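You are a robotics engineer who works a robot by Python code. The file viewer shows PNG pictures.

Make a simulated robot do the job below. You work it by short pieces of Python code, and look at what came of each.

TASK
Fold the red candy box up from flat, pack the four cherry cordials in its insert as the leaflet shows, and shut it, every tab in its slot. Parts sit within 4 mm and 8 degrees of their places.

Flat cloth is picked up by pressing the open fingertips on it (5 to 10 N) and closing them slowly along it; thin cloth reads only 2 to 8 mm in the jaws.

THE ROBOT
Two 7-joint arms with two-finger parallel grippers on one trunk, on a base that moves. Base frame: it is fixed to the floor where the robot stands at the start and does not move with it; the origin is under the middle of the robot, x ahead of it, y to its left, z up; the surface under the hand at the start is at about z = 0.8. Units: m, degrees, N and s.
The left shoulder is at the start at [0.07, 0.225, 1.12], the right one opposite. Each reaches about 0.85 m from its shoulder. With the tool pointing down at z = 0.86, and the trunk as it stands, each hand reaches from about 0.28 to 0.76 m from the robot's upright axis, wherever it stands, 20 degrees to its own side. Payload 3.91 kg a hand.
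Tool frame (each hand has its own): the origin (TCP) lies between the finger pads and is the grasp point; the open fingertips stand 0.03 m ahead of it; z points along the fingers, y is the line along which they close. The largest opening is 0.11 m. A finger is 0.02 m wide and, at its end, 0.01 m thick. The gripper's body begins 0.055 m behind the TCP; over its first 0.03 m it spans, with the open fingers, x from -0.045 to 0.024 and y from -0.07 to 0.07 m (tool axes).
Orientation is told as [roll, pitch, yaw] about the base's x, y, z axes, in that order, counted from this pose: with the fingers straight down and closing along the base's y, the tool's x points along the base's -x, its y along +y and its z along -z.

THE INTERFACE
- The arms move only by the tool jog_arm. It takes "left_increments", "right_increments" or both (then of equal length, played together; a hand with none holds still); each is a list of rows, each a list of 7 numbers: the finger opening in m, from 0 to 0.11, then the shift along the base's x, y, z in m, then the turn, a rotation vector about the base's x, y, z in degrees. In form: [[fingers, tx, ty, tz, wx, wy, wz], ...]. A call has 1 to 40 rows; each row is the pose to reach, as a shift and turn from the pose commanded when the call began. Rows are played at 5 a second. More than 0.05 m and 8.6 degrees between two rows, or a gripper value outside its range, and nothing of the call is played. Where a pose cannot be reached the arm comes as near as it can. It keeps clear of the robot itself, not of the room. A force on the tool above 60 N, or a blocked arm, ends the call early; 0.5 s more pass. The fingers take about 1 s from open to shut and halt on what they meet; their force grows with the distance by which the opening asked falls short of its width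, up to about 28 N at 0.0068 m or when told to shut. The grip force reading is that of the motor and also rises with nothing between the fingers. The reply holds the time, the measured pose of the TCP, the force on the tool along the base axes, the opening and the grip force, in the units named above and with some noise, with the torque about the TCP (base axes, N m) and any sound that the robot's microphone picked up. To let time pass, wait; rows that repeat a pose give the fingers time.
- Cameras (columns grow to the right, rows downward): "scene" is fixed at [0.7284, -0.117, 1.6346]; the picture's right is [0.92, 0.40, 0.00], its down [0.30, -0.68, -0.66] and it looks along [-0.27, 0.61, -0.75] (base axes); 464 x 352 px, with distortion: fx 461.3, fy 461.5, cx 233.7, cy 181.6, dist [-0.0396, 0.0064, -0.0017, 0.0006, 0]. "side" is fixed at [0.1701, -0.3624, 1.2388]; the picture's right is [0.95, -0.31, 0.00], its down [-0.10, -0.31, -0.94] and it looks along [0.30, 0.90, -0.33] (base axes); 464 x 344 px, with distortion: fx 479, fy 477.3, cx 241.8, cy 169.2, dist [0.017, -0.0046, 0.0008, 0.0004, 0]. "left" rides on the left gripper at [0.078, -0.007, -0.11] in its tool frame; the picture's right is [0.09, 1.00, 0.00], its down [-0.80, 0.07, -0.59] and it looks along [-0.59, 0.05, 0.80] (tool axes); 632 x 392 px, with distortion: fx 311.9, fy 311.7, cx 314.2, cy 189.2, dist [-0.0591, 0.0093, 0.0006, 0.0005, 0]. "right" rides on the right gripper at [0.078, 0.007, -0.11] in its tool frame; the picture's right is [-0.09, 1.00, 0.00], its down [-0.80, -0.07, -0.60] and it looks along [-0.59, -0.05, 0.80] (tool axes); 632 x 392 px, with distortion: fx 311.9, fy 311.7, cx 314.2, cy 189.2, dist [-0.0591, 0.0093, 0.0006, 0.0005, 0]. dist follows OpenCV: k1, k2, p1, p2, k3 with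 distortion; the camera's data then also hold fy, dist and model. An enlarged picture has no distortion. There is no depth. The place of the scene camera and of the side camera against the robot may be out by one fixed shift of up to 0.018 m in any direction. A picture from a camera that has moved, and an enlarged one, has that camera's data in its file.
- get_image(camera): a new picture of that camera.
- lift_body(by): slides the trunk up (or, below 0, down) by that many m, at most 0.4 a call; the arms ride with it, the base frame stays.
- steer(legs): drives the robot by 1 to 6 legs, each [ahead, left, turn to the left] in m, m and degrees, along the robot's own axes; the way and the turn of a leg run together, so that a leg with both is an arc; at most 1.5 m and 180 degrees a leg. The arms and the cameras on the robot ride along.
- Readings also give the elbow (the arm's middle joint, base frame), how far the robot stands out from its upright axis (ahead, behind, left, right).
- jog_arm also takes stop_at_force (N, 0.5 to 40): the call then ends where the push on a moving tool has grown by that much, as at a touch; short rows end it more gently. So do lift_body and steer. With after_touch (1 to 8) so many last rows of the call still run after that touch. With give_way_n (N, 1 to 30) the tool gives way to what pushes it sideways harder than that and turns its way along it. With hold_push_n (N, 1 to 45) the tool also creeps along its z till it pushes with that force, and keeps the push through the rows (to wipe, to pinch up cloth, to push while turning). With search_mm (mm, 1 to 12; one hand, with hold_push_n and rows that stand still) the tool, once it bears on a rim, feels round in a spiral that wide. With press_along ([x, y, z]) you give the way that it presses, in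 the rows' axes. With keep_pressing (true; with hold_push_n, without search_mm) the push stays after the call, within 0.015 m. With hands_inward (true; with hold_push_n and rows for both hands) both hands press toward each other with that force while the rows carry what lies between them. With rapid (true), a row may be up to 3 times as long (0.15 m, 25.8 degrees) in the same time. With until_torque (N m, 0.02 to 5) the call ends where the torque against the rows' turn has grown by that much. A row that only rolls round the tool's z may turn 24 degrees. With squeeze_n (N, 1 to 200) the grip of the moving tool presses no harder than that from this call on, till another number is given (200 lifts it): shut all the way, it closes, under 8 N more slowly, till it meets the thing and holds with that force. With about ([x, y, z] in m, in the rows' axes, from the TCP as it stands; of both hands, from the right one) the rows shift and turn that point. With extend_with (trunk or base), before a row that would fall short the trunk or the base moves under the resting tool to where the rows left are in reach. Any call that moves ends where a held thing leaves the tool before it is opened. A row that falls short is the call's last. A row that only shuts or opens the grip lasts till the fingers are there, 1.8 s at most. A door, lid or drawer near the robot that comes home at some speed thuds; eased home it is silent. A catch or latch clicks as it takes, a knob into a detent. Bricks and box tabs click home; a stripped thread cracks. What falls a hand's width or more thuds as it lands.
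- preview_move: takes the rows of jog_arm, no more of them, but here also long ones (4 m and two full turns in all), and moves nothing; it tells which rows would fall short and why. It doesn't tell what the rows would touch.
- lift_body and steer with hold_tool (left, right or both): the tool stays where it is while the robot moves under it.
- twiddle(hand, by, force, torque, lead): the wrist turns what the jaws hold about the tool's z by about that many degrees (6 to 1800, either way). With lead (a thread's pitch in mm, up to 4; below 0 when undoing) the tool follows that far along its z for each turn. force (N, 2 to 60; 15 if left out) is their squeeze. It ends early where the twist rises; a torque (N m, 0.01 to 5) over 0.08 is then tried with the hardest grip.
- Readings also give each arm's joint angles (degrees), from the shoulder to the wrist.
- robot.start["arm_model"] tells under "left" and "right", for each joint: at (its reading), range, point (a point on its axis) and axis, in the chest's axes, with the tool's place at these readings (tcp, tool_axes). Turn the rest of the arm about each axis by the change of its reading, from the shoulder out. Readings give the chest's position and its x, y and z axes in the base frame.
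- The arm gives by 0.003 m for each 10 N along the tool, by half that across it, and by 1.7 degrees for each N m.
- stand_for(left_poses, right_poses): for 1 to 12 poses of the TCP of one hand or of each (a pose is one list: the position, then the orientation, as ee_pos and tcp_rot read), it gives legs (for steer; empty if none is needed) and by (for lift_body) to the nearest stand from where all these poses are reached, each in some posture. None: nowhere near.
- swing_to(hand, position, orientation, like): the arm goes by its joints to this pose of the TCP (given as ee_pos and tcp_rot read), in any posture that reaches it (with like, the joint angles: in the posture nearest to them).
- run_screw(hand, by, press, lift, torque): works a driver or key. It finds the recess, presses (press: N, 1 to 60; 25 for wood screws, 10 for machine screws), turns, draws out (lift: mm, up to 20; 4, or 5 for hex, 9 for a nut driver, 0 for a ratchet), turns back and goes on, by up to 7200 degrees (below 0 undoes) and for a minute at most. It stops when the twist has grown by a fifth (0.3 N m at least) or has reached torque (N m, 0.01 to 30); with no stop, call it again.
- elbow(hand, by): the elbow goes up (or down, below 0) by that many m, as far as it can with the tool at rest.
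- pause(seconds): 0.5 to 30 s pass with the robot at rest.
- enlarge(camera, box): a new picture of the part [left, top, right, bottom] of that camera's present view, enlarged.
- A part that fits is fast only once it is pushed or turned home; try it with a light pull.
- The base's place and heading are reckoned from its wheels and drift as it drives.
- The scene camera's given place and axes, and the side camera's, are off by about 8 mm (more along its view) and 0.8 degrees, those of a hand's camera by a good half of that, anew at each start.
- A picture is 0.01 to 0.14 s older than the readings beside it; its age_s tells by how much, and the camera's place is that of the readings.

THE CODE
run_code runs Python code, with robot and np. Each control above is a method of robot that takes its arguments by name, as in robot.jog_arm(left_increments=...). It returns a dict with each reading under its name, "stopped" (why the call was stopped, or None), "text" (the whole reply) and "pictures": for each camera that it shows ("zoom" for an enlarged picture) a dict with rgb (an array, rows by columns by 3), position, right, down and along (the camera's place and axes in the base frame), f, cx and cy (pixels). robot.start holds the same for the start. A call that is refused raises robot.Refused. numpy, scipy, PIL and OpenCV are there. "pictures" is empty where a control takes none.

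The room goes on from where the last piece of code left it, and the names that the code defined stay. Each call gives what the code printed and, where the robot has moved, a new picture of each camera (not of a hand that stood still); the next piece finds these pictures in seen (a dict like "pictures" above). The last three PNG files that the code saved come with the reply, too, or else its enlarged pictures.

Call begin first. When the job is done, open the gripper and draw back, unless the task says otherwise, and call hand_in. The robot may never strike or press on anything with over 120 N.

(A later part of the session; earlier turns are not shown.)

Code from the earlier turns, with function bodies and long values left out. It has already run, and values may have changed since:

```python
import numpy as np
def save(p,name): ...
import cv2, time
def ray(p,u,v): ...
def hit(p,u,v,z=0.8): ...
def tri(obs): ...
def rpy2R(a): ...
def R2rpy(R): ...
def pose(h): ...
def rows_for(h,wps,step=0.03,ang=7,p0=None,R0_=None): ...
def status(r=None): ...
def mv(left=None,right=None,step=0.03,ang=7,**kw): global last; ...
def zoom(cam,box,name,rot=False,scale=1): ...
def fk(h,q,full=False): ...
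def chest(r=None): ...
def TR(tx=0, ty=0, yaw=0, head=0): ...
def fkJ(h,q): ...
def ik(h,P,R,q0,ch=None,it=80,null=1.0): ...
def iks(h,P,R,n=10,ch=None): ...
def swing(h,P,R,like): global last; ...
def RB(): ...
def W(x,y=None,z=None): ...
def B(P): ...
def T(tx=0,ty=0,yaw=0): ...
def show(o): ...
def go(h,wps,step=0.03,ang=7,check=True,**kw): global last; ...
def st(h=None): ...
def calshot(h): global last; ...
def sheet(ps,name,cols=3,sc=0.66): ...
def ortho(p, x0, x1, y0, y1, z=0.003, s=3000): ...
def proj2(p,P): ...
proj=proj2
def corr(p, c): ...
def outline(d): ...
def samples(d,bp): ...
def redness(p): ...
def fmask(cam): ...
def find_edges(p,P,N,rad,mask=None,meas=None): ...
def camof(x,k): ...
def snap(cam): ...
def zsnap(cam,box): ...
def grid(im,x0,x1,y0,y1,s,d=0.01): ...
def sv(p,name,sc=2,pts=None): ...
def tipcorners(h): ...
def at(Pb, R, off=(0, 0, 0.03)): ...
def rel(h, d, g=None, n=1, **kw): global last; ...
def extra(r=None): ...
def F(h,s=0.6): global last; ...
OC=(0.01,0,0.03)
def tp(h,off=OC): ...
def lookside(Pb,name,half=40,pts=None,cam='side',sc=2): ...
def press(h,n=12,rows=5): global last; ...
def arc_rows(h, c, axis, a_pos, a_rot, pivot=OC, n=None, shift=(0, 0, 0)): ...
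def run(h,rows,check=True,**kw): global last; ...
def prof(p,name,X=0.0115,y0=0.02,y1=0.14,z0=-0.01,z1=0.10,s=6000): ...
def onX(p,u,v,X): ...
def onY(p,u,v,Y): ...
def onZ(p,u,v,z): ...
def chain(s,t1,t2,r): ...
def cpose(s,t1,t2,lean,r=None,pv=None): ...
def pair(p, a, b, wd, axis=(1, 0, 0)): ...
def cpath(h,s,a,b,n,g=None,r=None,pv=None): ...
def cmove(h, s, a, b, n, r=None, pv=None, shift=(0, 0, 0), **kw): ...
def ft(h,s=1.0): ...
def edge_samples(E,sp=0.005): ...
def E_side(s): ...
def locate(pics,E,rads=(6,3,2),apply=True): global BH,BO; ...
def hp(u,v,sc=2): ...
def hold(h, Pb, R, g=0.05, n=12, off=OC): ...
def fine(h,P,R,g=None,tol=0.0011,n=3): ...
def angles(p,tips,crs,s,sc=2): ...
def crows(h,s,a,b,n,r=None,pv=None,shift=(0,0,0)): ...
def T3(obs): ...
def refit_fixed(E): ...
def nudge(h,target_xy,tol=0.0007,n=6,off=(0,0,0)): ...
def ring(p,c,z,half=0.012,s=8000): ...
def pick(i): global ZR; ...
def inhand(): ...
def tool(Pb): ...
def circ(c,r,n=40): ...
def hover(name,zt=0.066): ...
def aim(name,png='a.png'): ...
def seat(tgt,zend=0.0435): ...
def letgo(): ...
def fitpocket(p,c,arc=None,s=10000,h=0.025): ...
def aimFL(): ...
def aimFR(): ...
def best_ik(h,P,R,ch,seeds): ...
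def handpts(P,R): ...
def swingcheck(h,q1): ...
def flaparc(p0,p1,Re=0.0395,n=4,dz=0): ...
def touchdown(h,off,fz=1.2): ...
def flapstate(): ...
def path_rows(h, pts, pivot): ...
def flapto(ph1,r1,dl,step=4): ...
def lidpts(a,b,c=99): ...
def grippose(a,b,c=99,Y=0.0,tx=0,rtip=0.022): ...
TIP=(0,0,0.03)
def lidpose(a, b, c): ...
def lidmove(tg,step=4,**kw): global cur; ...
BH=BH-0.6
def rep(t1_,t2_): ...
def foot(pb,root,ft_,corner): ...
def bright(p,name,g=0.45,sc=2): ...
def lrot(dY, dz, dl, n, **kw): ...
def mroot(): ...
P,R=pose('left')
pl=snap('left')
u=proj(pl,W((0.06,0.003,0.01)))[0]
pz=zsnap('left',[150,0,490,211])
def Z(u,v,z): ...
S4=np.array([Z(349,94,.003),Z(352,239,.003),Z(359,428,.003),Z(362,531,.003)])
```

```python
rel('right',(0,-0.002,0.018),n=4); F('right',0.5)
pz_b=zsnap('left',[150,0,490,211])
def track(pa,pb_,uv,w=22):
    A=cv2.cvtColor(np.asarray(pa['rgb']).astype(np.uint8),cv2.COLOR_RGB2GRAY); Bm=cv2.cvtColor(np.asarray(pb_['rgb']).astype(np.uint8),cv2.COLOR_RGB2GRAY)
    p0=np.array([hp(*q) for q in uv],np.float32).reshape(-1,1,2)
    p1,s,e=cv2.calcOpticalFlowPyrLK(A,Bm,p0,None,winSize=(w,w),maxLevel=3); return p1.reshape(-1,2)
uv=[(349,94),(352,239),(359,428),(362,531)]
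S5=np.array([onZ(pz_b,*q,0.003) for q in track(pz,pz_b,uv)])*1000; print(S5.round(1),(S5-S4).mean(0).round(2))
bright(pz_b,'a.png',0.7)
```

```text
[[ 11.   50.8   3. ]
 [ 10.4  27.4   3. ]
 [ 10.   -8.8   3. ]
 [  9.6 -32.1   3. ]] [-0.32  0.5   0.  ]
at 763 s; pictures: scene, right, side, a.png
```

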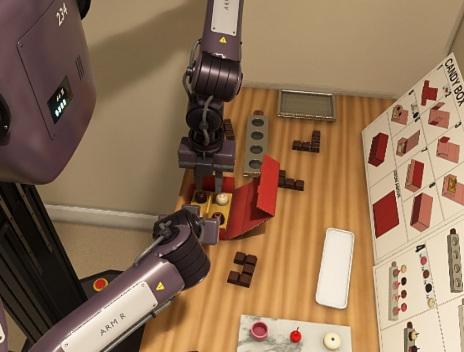

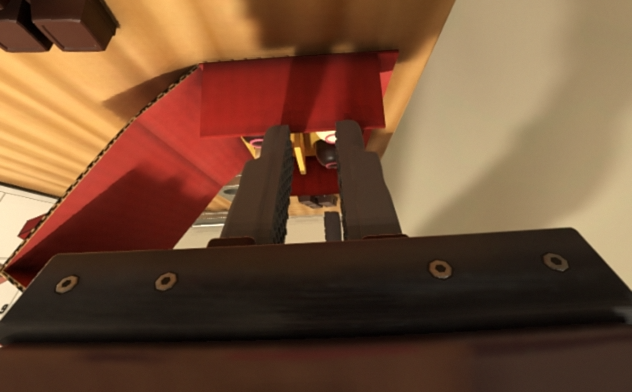

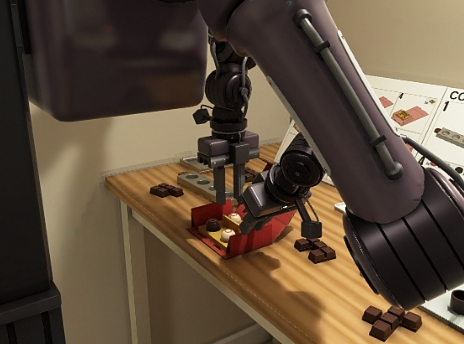

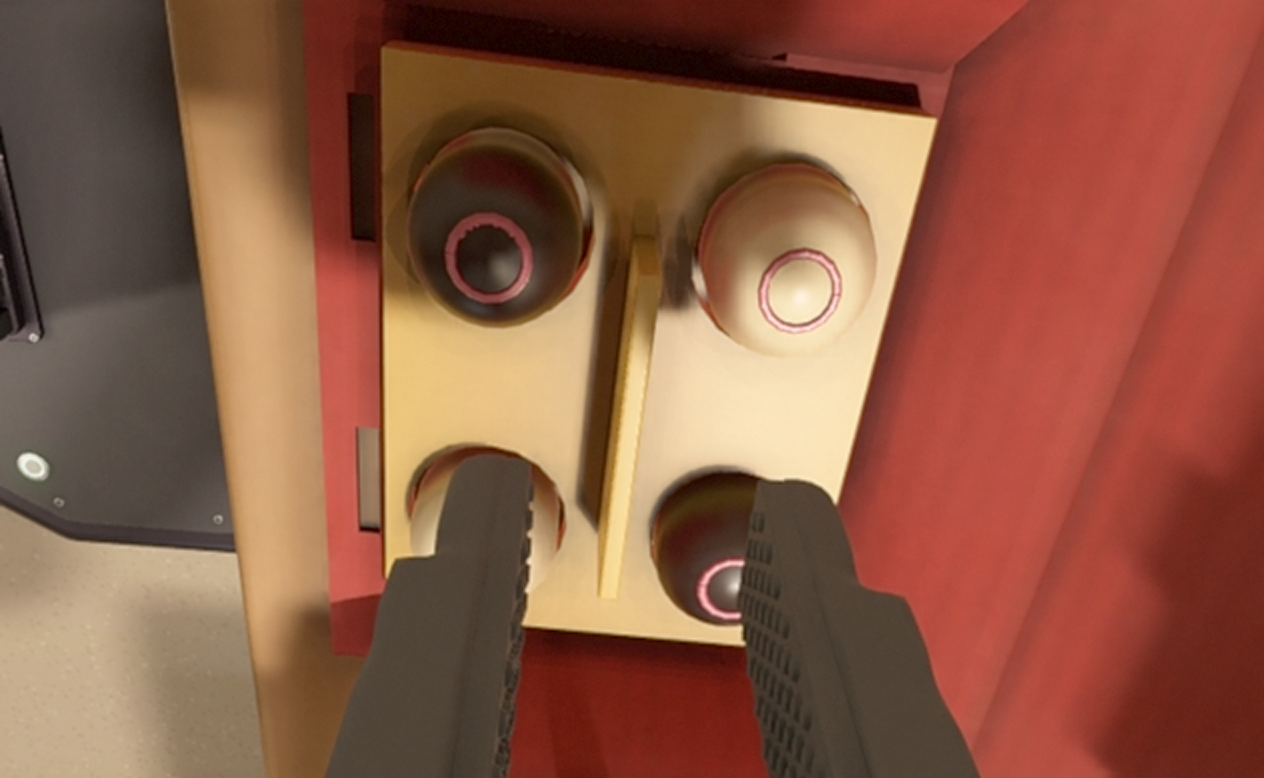

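```python
BO=W((0.0033,0.0092,0)); BH=BH-0.9
print('slots',(np.array([onZ(pz_b,*q,0.003) for q in track(pz,pz_b,uv)])*1000).round(1))
Rr=T(31,0,90)
go('right',[(at((0.045,-0.0735,0.062),Rr),Rr,0.02),(at((0.045,-0.0735,0.051),Rr),Rr,0.02)],step=0.008,ang=4)
nudge('right',(0.045,-0.0735),off=TIP,n=4)
for i in range(10):
    rel('right',(0,0,-0.0012)); f=F('right',0.5)
    if f[2]>3: break
last=robot.jog_arm(right_increments=[[0.02,0,0,0,0,0,0]]*5,hold_push_n=11,keep_pressing=True,press_along=[0,0,-1]); extra(); ft('right',0.6); print('holder',(tp('right',TIP)*1000).round(1))
Rp=T(0,0,-90)
go('left',[(at((0.0592,-0.0028,0.05),Rp),Rp,0.015)],step=0.008); nudge('left',(0.0592,-0.0028),off=TIP,n=4); st()
pl=snap('left'); sv(pl,'a.png',2)
```

```text
slots [[  7.1  41.7   3. ]
 [  6.8  18.4   3. ]
 [  7.  -17.9   3. ]
 [  6.9 -41.2   3. ]]
nudged 0 [ 44.6 -73.6  51.8]
right F [-0.2 -3.  11.2] T [ 0.12  0.01 -0.02]
holder [ 45.4 -73.   43.2]
nudged 0 [59.3 -3.  51. ]
left B [59.5 -3.1 81. ] tip [59.3 -3.  51. ] rpy [ -0.4   0.2 -90.3] F [-0.6 -0.   0. ] w 0.0146 g 0.1 q [89, 32, -124, 120, -60, -17, 82]
right B [ 45.4 -88.7  68.9] tip [ 45.5 -72.9  43.3] rpy [ -0.1 -31.6  89.9] F [-0.9 -0.7 10.2] w 0.0197 g 0.0 q [19, 30, -56, 111, -62, -38, 39]
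at 776 s; pictures: scene, right, left, side, a.png
```

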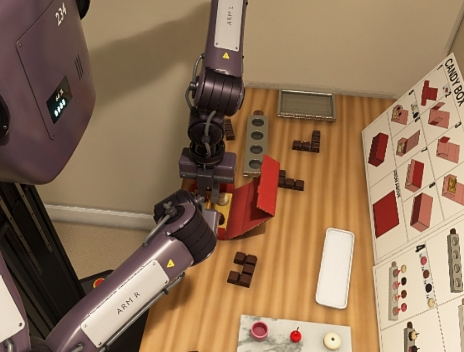

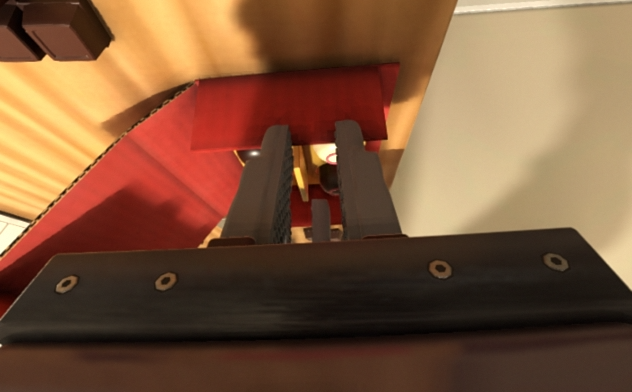

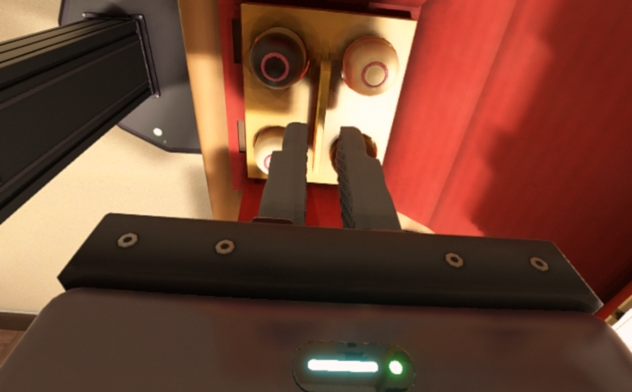

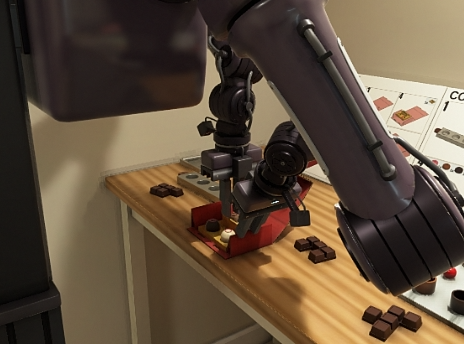

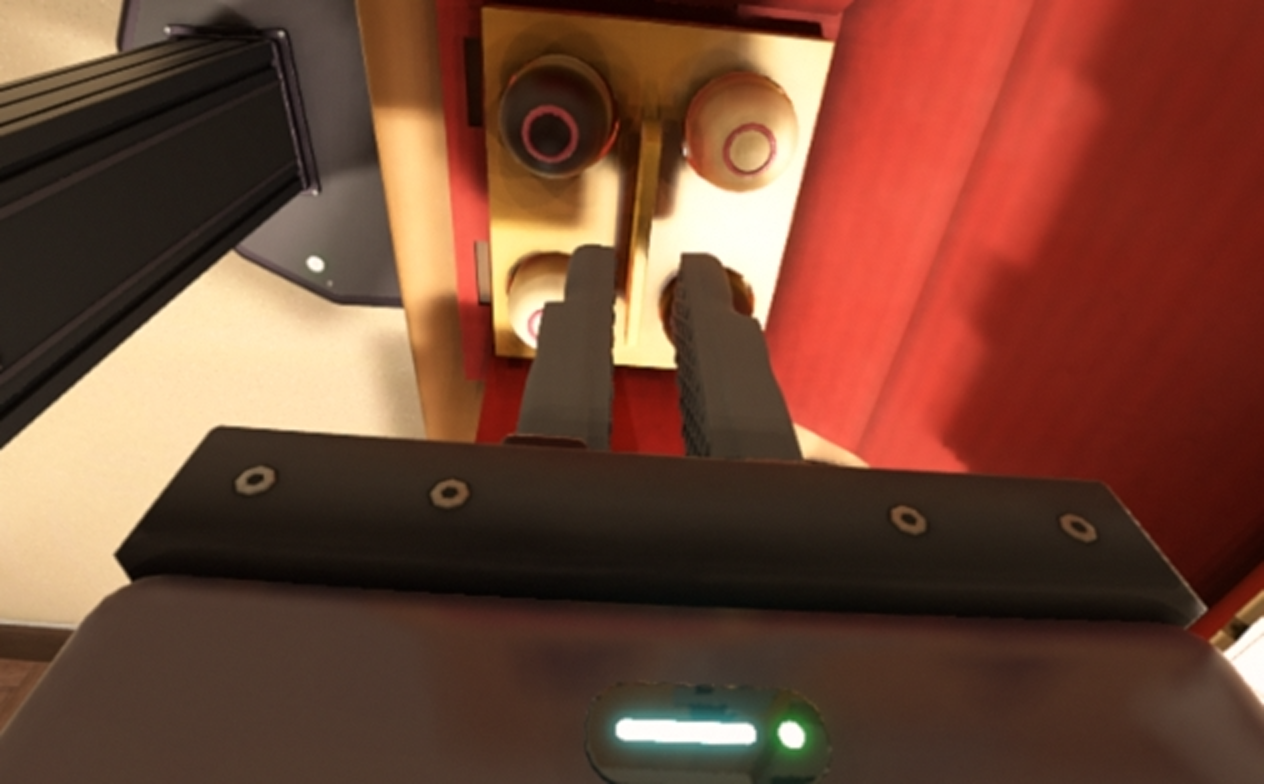

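```python
h1=onZ(pl,*hp(651,152),0.036); h2=onZ(pl,*hp(631,343),0.036); print('handle',(h1*1000).round(1),(h2*1000).round(1))
hx=(h1[0]+h2[0])/2
nudge('left',(hx,-0.0028),off=TIP,n=4)
rel('left',(0,0,-0.024),n=6,stop_at_force=3); extra(); nudge('left',(hx,-0.0028),off=TIP,n=3); ft('left',0.5)
assert abs(tp('left',TIP)[2]-0.027)<0.003
rel('left',(0,0,0),g=0.0,n=3,squeeze_n=10); ft('left',0.6); st('left')
pa=zsnap('left',[180,0,460,174]); t0=tp('left',TIP)
def insoff(p):
    return None
bright(pa,'a.png',0.7)
```

```text
handle [58.8 24.5 36. ] [ 58.6 -31.1  36. ]
nudged 0 [59.3 -3.  51. ]
nudged 2 [59.6 -3.5 25. ]
left F [ 0.1 -0.1 -0.3] T [ 0.02 -0.01  0.01]
left F [-0.5  0.2  0.5] T [-0.01  0.01  0.01]
left B [58.3 -1.5 55.2] tip [58.2 -1.4 25.2] rpy [ -0.2   0.2 -90.1] F [-0.5  0.2  0.5] w 0.0031 g 11.0 q [85, 31, -125, 117, -57, -20, 80]
at 782 s; pictures: scene, left, side, a.png
```

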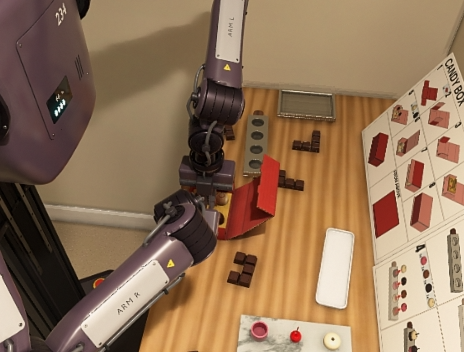

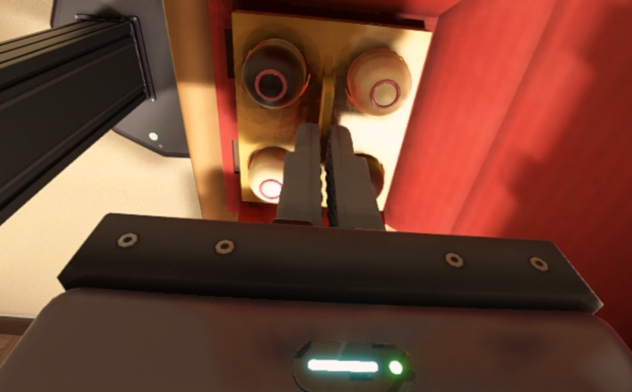

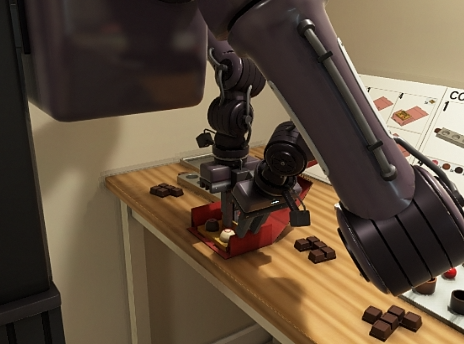

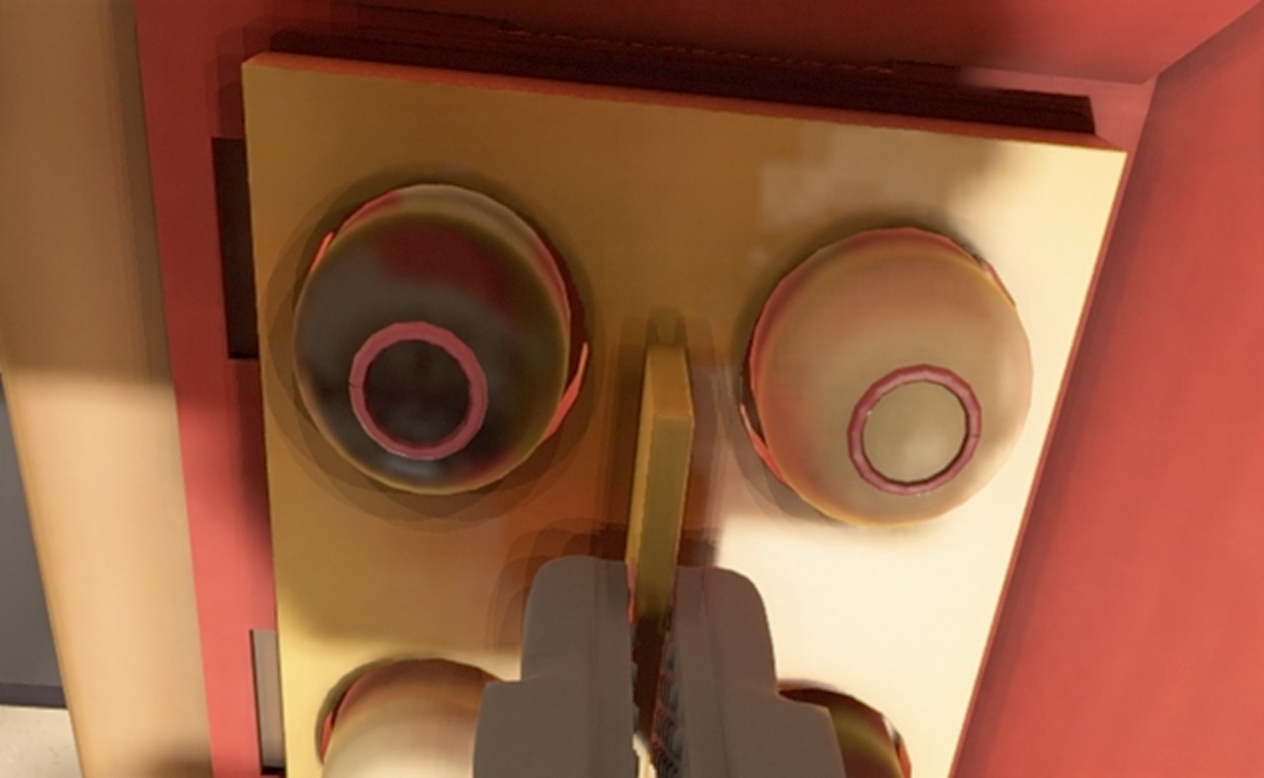

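```python
uvS=[(213,139),(229,359),(250,630)]; uvI=[(243,64),(1126,153)]
def meas(p,first=False):
    S=[hp(*q) for q in uvS] if first else track(pa,p,uvS,w=15)
    I=[hp(*q) for q in uvI] if first else track(pa,p,uvI,w=15)
    S=np.array([onZ(p,*q,0.003) for q in S])*1000; I=np.array([onZ(p,*q,0.0127) for q in I])*1000
    cy=np.mean(S[:,1]-[41.5,18.2,-18.2]); cx=S[:,0].mean()-7.0
    d=np.array([I[:,0].mean()-cx-58.8-0.3, I[:,1].mean()-cy-52.8]); print('slots',S[:,:2].round(1).tolist(),'insert',I[:,:2].round(1).tolist(),'offset',d.round(1)); return d
d=meas(pa,True)
for i in range(3):
    if abs(d[1])<0.6: break
    rel('left',(0,-d[1]/1000*0.7,0),n=3); ft('left',0.5)
    p=zsnap('left',[180,0,460,174]); d=meas(p)
bright(p,'a.png',0.7)
```

```text
slots [[9.0, 40.7], [8.9, 17.2], [8.9, -18.8]] insert [[14.9, 49.4], [104.7, 49.4]] offset [-1.2 -2.6]
left F [ 0.8 -0.6  1.1] T [-0.03 -0.01  0.02]
slots [[6.8, 42.0], [6.7, 18.3], [6.7, -17.8]] insert [[13.2, 51.9], [103.2, 51.8]] offset [-0.6 -1.3]
left F [-0.2  0.6  0.3] T [-0.01  0.04  0.  ]
slots [[6.3, 40.6], [6.2, 16.7], [6.3, -19.2]] insert [[12.3, 51.1], [102.4, 51.0]] offset [-1.  -0.6]
left F [-0.4  0.2  0.4] T [0.02 0.02 0.  ]
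slots [[7.1, 41.5], [7.1, 18.0], [7.0, -18.0]] insert [[13.5, 52.8], [103.0, 52.8]] offset [-0.9  0. ]
at 786 s; pictures: scene, side, a.png
```

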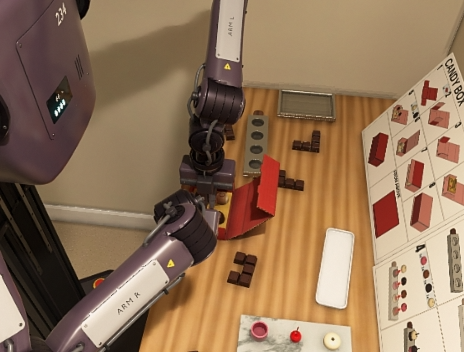

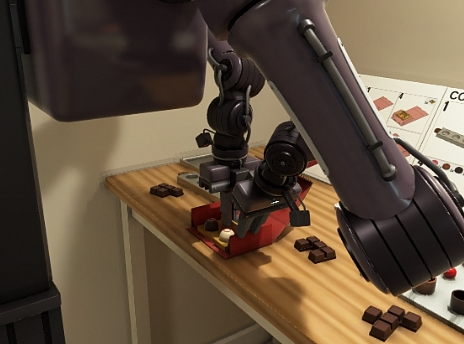

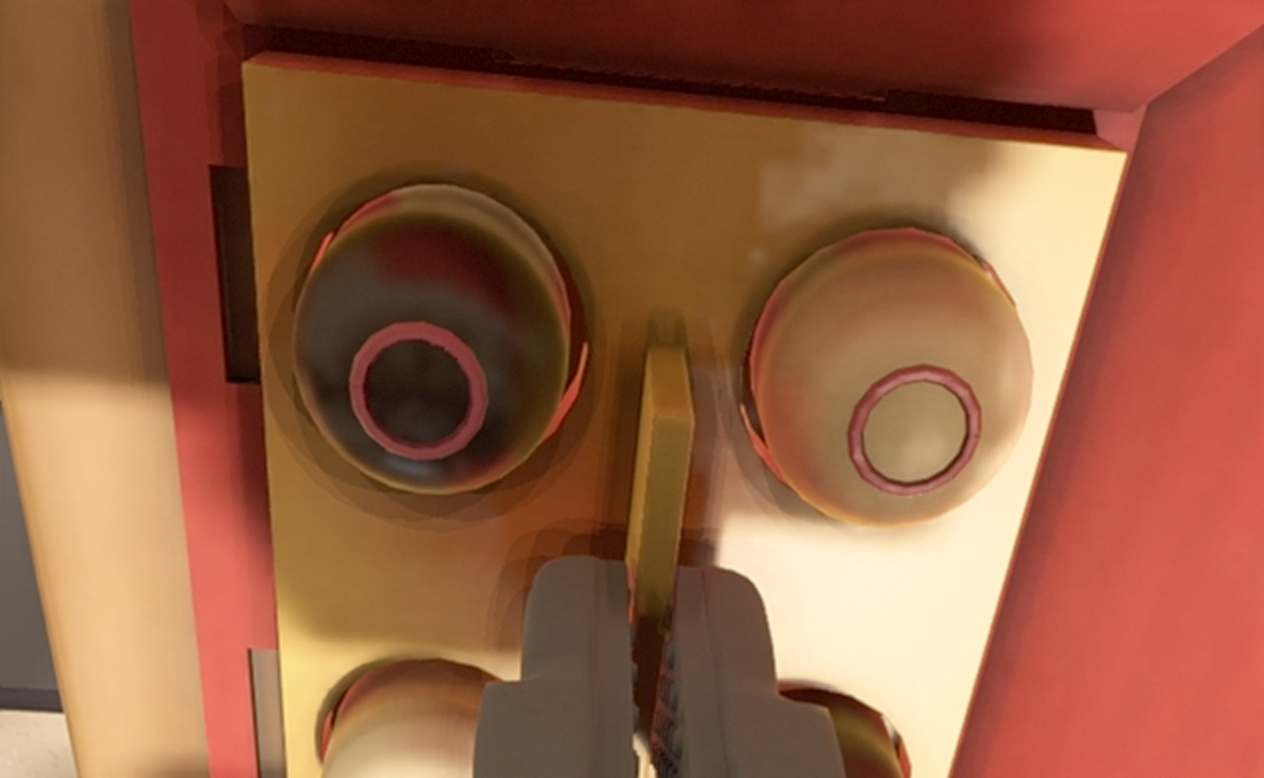

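```python
rel('left',(0,0,0),g=0.014,n=3,squeeze_n=200); rel('left',(0,0,0.03),n=6)
go('left',[(at((0.06,0.04,0.09),Rp),Rp,0.07)],step=0.015); F('left',0.5); st()
pl=snap('left'); pz=zsnap('left',[150,0,490,211]); bright(pz,'a.png',0.7)
pS=lookside((0.16,-0.05,0.06),'b.png',half=60,cam='scene')
```

```text
left B [ 60.3  40.1 120.4] tip [60.2 40.1 90.4] rpy [ -0.2   0.1 -90.1] F [-0.2 -0.6  0.5] w 0.0694 g 0.1 q [95, 44, -123, 127, -64, -14, 78]
right B [ 45.7 -88.7  69.4] tip [ 45.7 -72.9  43.8] rpy [  0.  -31.6  90. ] F [-0.5 -2.  10.2] w 0.0197 g 0.0 q [19, 30, -56, 111, -62, -38, 39]
at 791 s; pictures: scene, left, side, a.png, b.png
```

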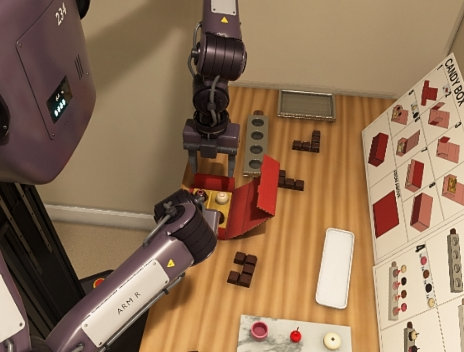

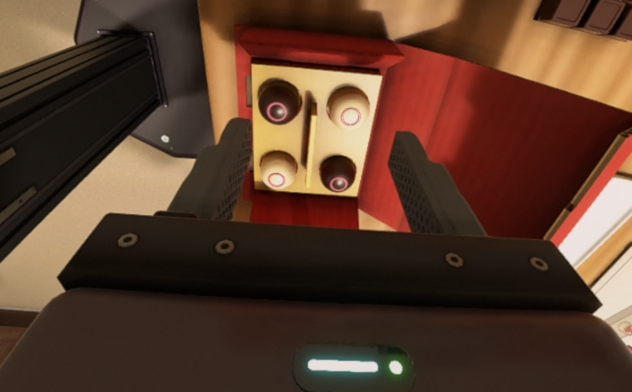

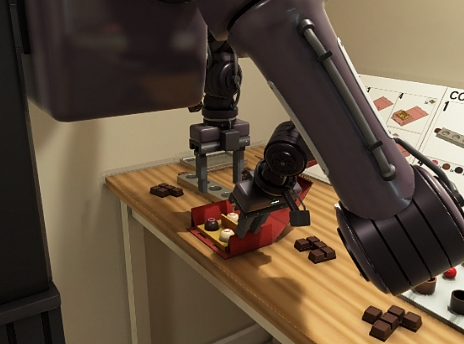

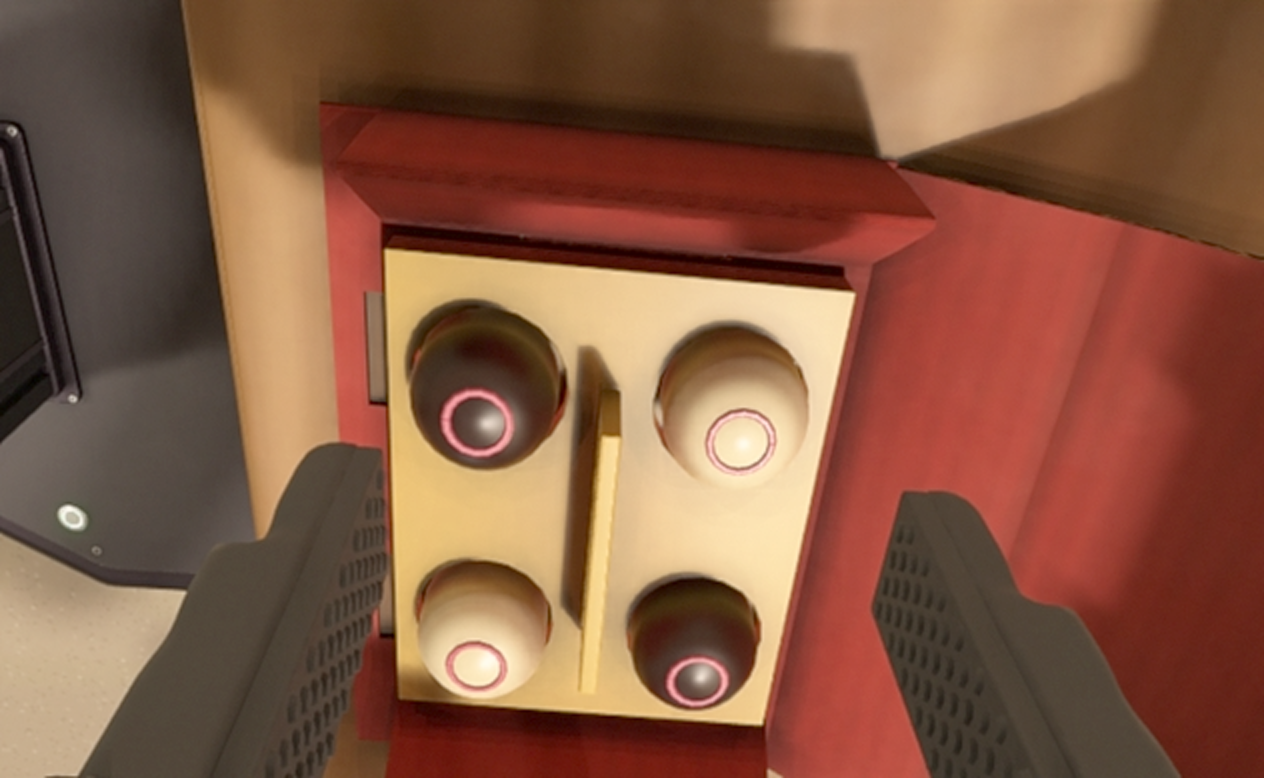

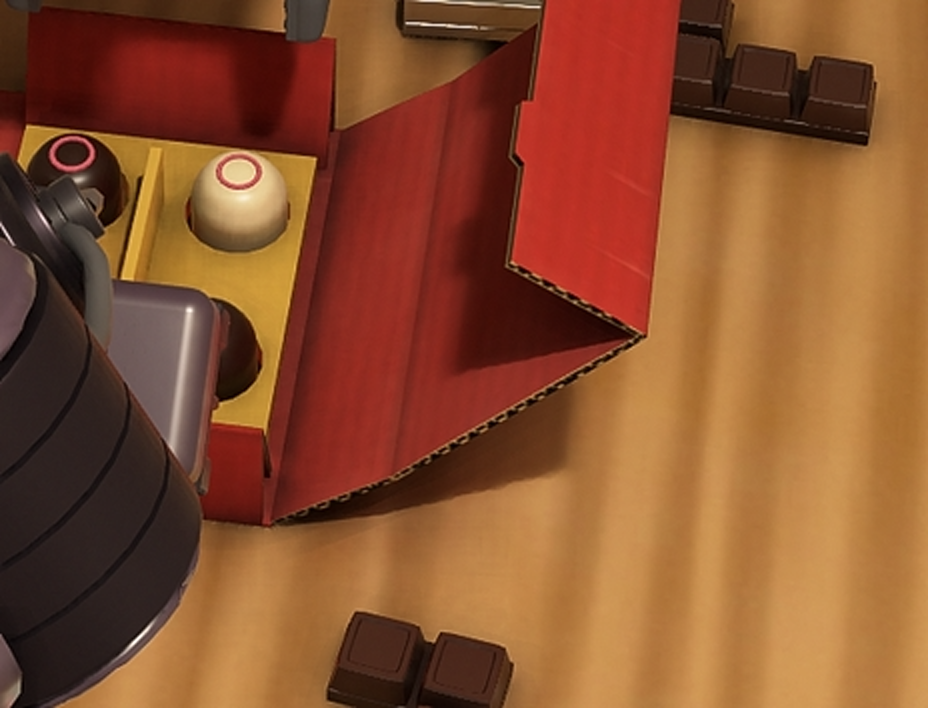

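```python
PACKED2=dict(left=pl,zoom=pz)
def lidmeas(p,pts,Y=-0.0745):
    Q=np.array([onY(p,*hp(*q),Y) for q in pts])[:,[0,2]]*1000; D=np.diff(Q,axis=0); an=np.degrees(np.arctan2(D[:,1],D[:,0]))%360
    print('pts',Q.round(1).tolist(),'len',np.hypot(*D.T).round(1),'dirs',an.round(1),'creases',np.diff(np.r_[0,an]).round(1)); return Q
Q=lidmeas(pS,[(273,521),(393,479),(643,335),(509,264)])
print('rings',[Z(*q,.034)[:2].tolist() for q in[(478,422),(741,441),(476,666),(697,680)]],'base FL',Z(321,103,.003),'FR',Z(359,739,.003),'left ridge',pair(pz,hp(333,168),hp(935,217),0.0945))
```

```text
pts [[109.6, 5.0], [143.0, 32.4], [205.8, 109.7], [170.0, 132.4]] len [43.2 99.6 42.3] dirs [ 39.5  50.9 147.6] creases [39.5 11.4 96.7]
rings [[32.7, 29.5], [82.3, 30.1], [33.2, -26.1], [81.3, -25.5]] base FL [ 0.2 75.5  3. ] FR [  0.1 -73.8   3. ] left ridge (array([10.7263, 73.3677, 45.146 ]), array([105.2121,  74.5029,  44.9131]))
at 791 s; pictures: none, as the robot has not moved
```

```python
LC=0.0993; RC=0.077
def pushpt(a,b,r=RC):
    A,Bq,Cq,E,uf=lidpts(a,b,97); d=np.radians(a+b); u=np.array([np.cos(d),np.sin(d)]); n=np.array([np.sin(d),-np.cos(d)])
    if a+b>=90: q=Bq+r*u+0.0015*n
    else: q=np.array([Cq[0]+0.0015,Cq[1]-(LC-r)])
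    return np.array([q[0],0.0,q[1]])
PATH=[(39.5,11.4),(50,19),(62,28),(72,33),(81,35),(90,36),(90,52),(90,70),(90,90)]
for tx in (0,-12):
    Rq=T(tx,0,0); q=np.array(last['left_joint angles'])-[0,0,0,0,0,0,90]
    for a,b in PATH:
        P=at(pushpt(a,b),Rq,OC); q,e,m,pts=ik('left',P,Rq,q); print(tx,a,b,(pushpt(a,b)*1000).round(),q.round(),round(e,4),round(m),B(pts[3]).round(2))
Rq=T(-8,0,0)
wps=[(at((0.07,0.04,0.165),Rp),Rp,0.0),(at((0.15,0.03,0.175),T(-8,0,-45)),T(-8,0,-45),0.0),(at((0.222,0.0,0.17),Rq,OC),Rq,0.0)]
print(robot.preview_move(left_increments=rows_for('left',wps+[(at((0.218,0,0.086),Rq,OC),Rq)]))['text'])
```

```text
0 39.5 11.4 [206.   0.  84.] [ 116.    5. -147.   99.  -25.   19. -172.] 0.0925 0 [0.09 0.12 0.62]
0 50 19 [173.   0. 106.] [ 121.    8. -147.  107.  -27.   16. -172.] 0.0685 0 [0.07 0.13 0.64]
0 62 28 [130.   0. 117.] [ 123.   11. -147.  116.  -30.   11. -172.] 0.0421 0 [0.07 0.14 0.65]
0 72 33 [103.   0. 118.] [ 123.   13. -147.  121.  -32.    7. -172.] 0.028 0 [0.06 0.15 0.65]
0 81 35 [ 82.   0. 115.] [ 122.   14. -147.  125.  -33.    3. -172.] 0.0179 0 [0.07 0.16 0.65]
0 90 36 [ 64.   0. 109.] [ 120.   15. -147.  127.  -35.   -0. -172.] 0.0131 0 [0.07 0.17 0.64]
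0 90 52 [48.  0. 94.] [ 117.   16. -146.  128.  -37.   -4. -172.] 0.0117 0 [0.08 0.17 0.62]
0 90 70 [36.  0. 73.] [ 112.   15. -147.  127.  -36.   -8. -172.] 0.0111 0 [0.09 0.17 0.6 ]
0 90 90 [31.  0. 47.] [ 108.   13. -147.  124.  -34.  -11. -172.] 0.0207 0 [0.09 0.16 0.58]
-12 39.5 11.4 [206.   0.  84.] [ 117.   14. -147.  101.  -14.   20. -172.] 0.1303 0 [0.08 0.16 0.62]
-12 50 19 [173.   0. 106.] [ 122.   18. -147.  110.  -16.   16. -172.] 0.1126 0 [0.06 0.18 0.64]
-12 62 28 [130.   0. 117.] [ 124.   22. -147.  119.  -20.   10. -172.] 0.0948 0 [0.05 0.2  0.65]
-12 72 33 [103.   0. 118.] [ 124.   24. -147.  124.  -22.    6. -172.] 0.087 0 [0.05 0.21 0.65]
-12 81 35 [ 82.   0. 115.] [ 124.   26. -147.  127.  -23.    3. -172.] 0.0834 0 [0.05 0.22 0.64]
-12 90 36 [ 64.   0. 109.] [ 122.   27. -147.  129.  -24.   -1. -172.] 0.0824 0 [0.05 0.23 0.63]
-12 90 52 [48.  0. 94.] [ 119.   27. -147.  130.  -23.   -4. -172.] 0.0876 0 [0.05 0.23 0.62]
-12 90 70 [36.  0. 73.] [ 115.   26. -147.  130.  -21.   -8. -172.] 0.099 0 [0.06 0.22 0.6 ]
-12 90 90 [31.  0. 47.] [ 111.   24. -147.  127.  -18.  -10. -172.] 0.1165 0 [0.07 0.21 0.59]
every row is in reach
at 791 s; pictures: scene, side
```

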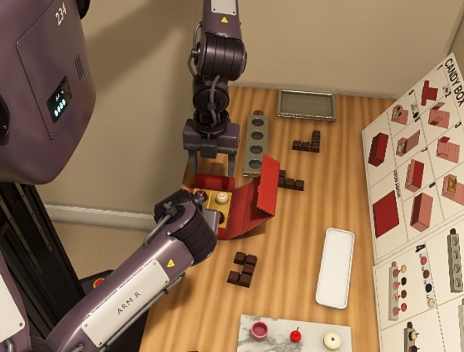

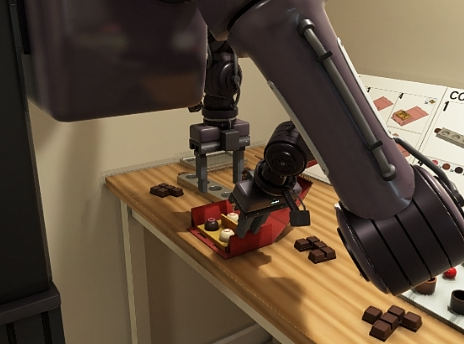

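```python
for tx in (0,-12,-20):
    Rq=T(tx,0,0); q=np.array(last['left_joint angles'])+[0,0,0,0,0,0,80]
    for a,b in PATH[::2]:
        P=at(pushpt(a,b),Rq,OC); q,e,m,pts=ik('left',P,Rq,q); print(tx,a,b,q.round(),round(e,4),round(m),B(pts[3]).round(2))
Rq=T(-12,0,0)
wps=[(at((0.07,0.04,0.165),Rp),Rp,0.0),(at((0.15,0.03,0.175),T(-8,0,-45)),T(-8,0,-45),0.0),(at((0.222,0.0,0.17),Rq,OC),Rq,0.0)]
rows=rows_for('left',wps+[(at((0.218,0,0.086),Rq,OC),Rq)]+[(at(pushpt(a,b),Rq,OC),Rq) for a,b in PATH],step=0.05,ang=8); print(len(rows))
print(robot.preview_move(left_increments=rows)['text'])
```

```text
0 39.5 11.4 [  90.   28. -114.   92.  -66.   -0.  153.] 0.0 18 [0.08 0.22 0.5 ]
0 62 28 [  94.   35. -113.  112.  -69.   -4.  165.] 0.0 7 [0.06 0.26 0.51]
0 81 35 [  91.   38. -111.  121.  -71.  -10.  170.] 0.0 2 [0.06 0.27 0.5 ]
0 90 52 [  84.   39. -109.  125.  -73.  -17.  172.] 0.0021 0 [0.05 0.27 0.47]
0 90 90 [  73.   40. -108.  121.  -71.  -26.  168.] 0.0 4 [0.04 0.28 0.43]
-12 39.5 11.4 [  86.   39. -109.   95.  -59.    2.  145.] 0.0 25 [0.05 0.27 0.48]
-12 62 28 [  88.   48. -108.  115.  -62.   -4.  154.] 0.0 18 [0.02 0.31 0.49]
-12 81 35 [  85.   52. -106.  124.  -63.   -9.  157.] 0.0 15 [0.   0.32 0.48]
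-12 90 52 [  78.   54. -105.  127.  -62.  -16.  156.] 0.0 16 [-0.01  0.33  0.46]
-12 90 90 [  66.   54. -102.  124.  -58.  -23.  149.] 0.0 20 [-0.02  0.33  0.42]
-20 39.5 11.4 [  82.   44. -106.   95.  -54.    6.  139.] 0.0 30 [0.03 0.29 0.47]
-20 62 28 [  83.   55. -103.  115.  -57.   -1.  146.] 0.0 26 [-0.01  0.33  0.48]
-20 81 35 [  79.   60. -102.  124.  -57.   -6.  148.] 0.0 20 [-0.03  0.35  0.47]
-20 90 52 [  71.   63. -100.  127.  -55.  -12.  146.] 0.0 17 [-0.05  0.35  0.45]
-20 90 90 [ 60.  62. -98. 124. -50. -18. 138.] 0.0 20 [-0.06  0.35  0.42]
25
every row is in reach
at 791 s; pictures: scene, side
```

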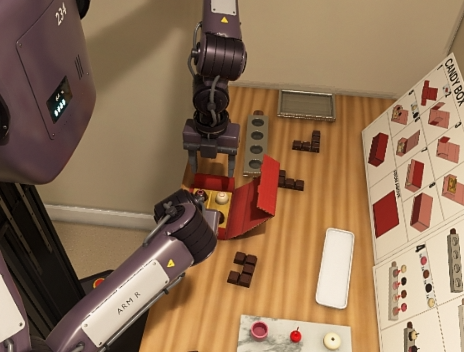

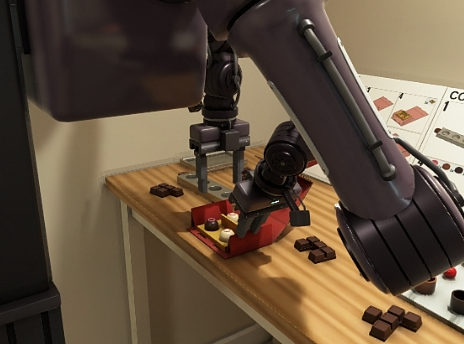

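```python
YP=-0.006
go('left',wps,step=0.03,ang=7); st('left')
go('left',[(at((0.216,YP,0.12),Rq,OC),Rq),(at((0.213,YP,0.084),Rq,OC),Rq)],step=0.015); st()
pS=lookside((0.16,-0.03,0.08),'a.png',half=65,cam='scene')
```

```text
left B [232.5   7.2 199.3] tip [232.5   1.2 169.9] rpy [-11.7  -0.1   0.3] F [-0.6  0.2 -0.1] w 0.0001 g 21.3 q [96, 40, -106, 99, -68, 9, 149]
left B [222.   -0.3 113.2] tip [222.   -6.6  83.9] rpy [-12.1  -0.    0.1] F [ 0.1 -0.3 -0.5] w 0.0001 g 21.8 q [87, 37, -110, 94, -58, 2, 146]
right B [ 45.9 -88.5  69.3] tip [ 45.9 -72.8  43.7] rpy [  0.  -31.6  89.9] F [-0.8 -2.1  9.6] w 0.0197 g 0.1 q [19, 30, -56, 111, -62, -38, 39]
at 796 s; pictures: scene, left, side, a.png
```

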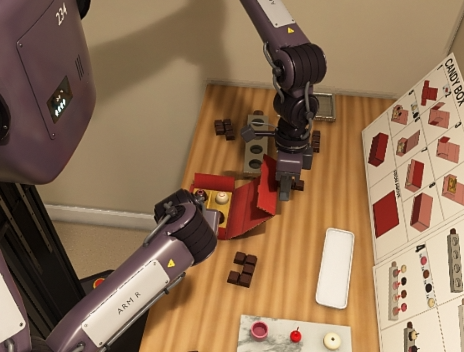

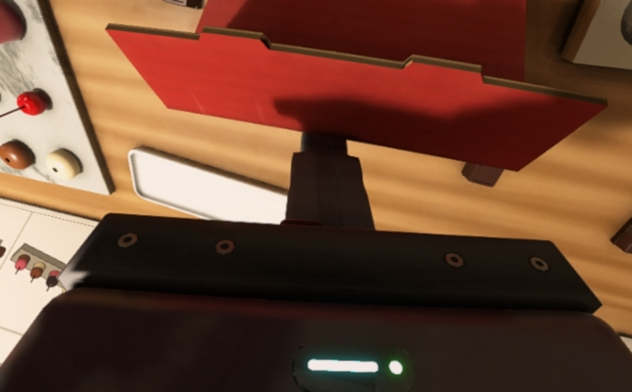

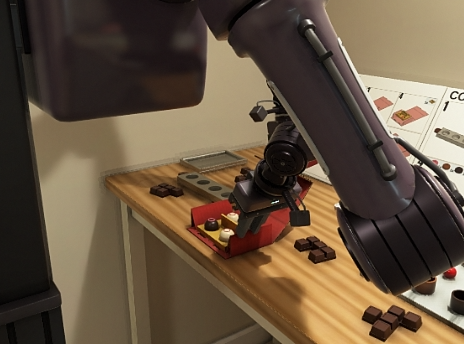

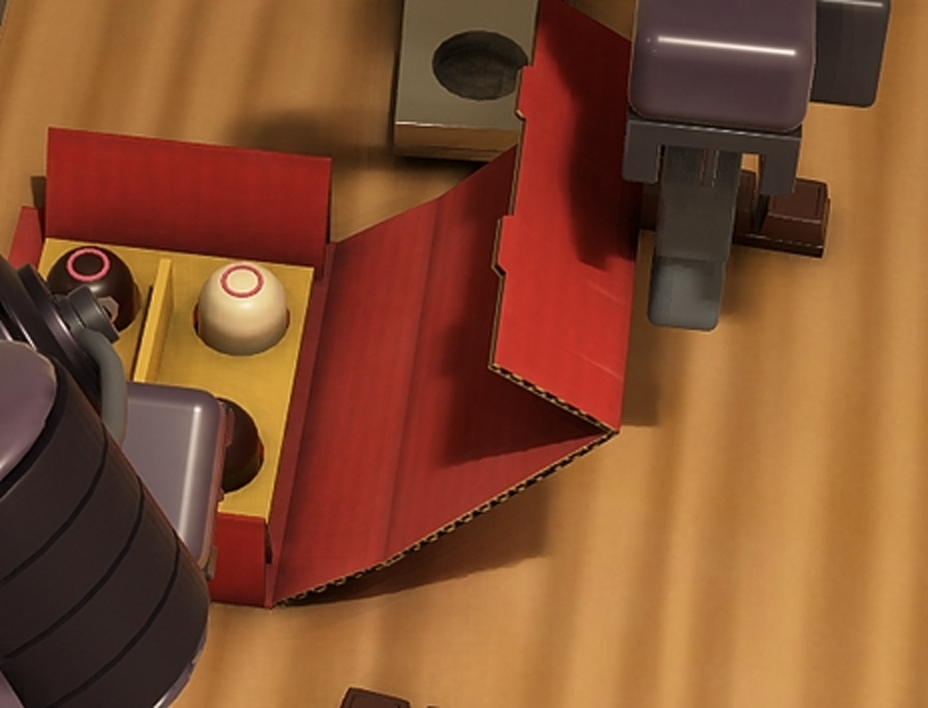

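```python
def pp(a,b,d=(0,0,0)): return at(pushpt(a,b)+[0,YP,0]+np.array(d),Rq,OC)
def pushrep():
    f=F('left',0.6); print('OC',(tp('left',OC)*1000).round(1),'F',f.round(1),'holder',(np.array(last['right_ft_force'])@RB()).round(1),(tp('right',TIP)*1000).round(1))
go('left',[(pp(39.5,11.4,(-0.001,0,0)),Rq),(pp(45,15),Rq),(pp(50,19),Rq),(pp(56,23.5),Rq),(pp(62,28),Rq)],step=0.006); extra(); pushrep()
pS=lookside((0.10,-0.03,0.08),'a.png',half=65,cam='scene')
pr=snap('right'); sv(pr,'b.png',2)
```

```text
OC [129.7  -4.8 118.3] F [ 0.9  0.1 -0.7] holder [-1.6 -1.4 11. ] [ 45.  -72.4  45.1]
at 801 s; pictures: scene, left, side, a.png, b.png
```

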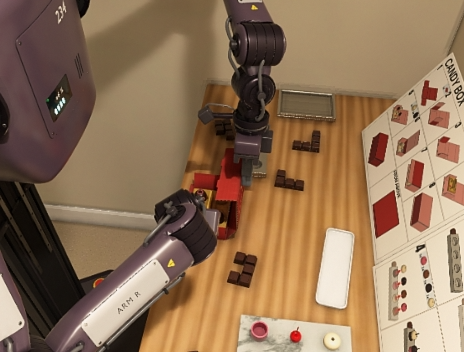

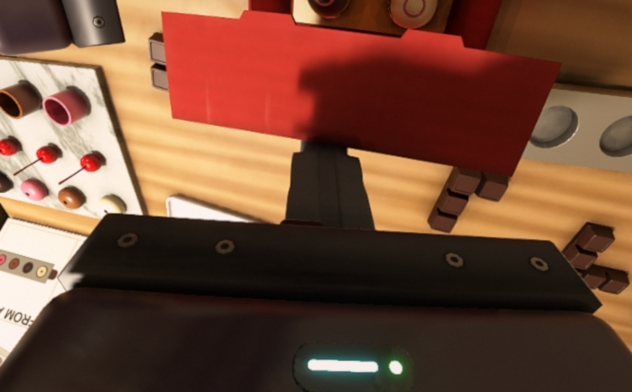

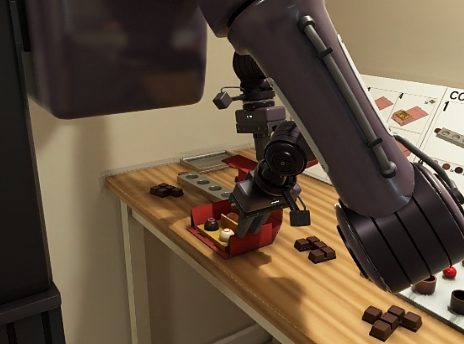

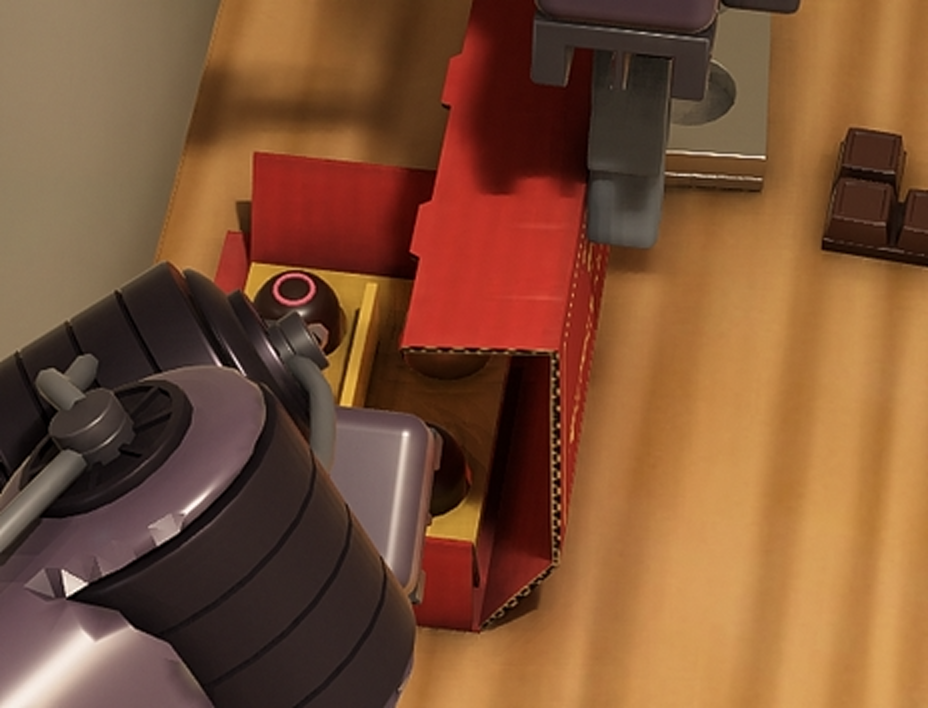

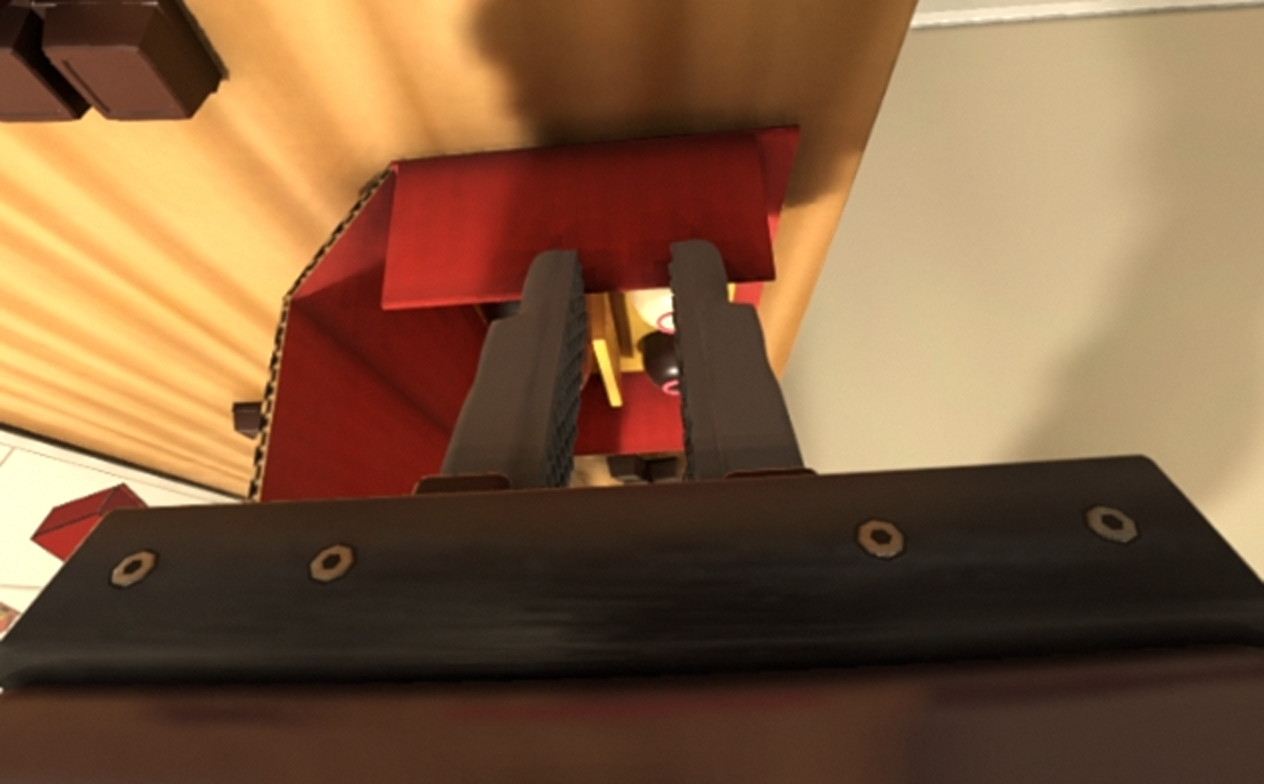

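```python
go('left',[(pp(67,30.5),Rq),(pp(72,33),Rq),(pp(81,35),Rq)],step=0.006); extra(); pushrep()
go('left',[(pp(90,36),Rq),(pp(90,44),Rq),(pp(90,50),Rq)],step=0.006); extra(); pushrep()
pS=lookside((0.07,-0.03,0.06),'a.png',half=60,cam='scene')
pr=snap('right'); sv(pr,'b.png',2)
pb=lookside((0.04,0.0,0.05),'c.png',half=55)
```

```text
OC [ 82.7  -6.6 114.3] F [ 1.3 -0.7  0.6] holder [-1.  -2.7 10.1] [ 45.  -72.4  45.1]
OC [50.4 -6.2 96.3] F [ 0.5 -1.   1.6] holder [-1.  -1.3 11.2] [ 45.  -72.3  45.1]
at 807 s; pictures: scene, left, side, a.png, b.png, c.png
```

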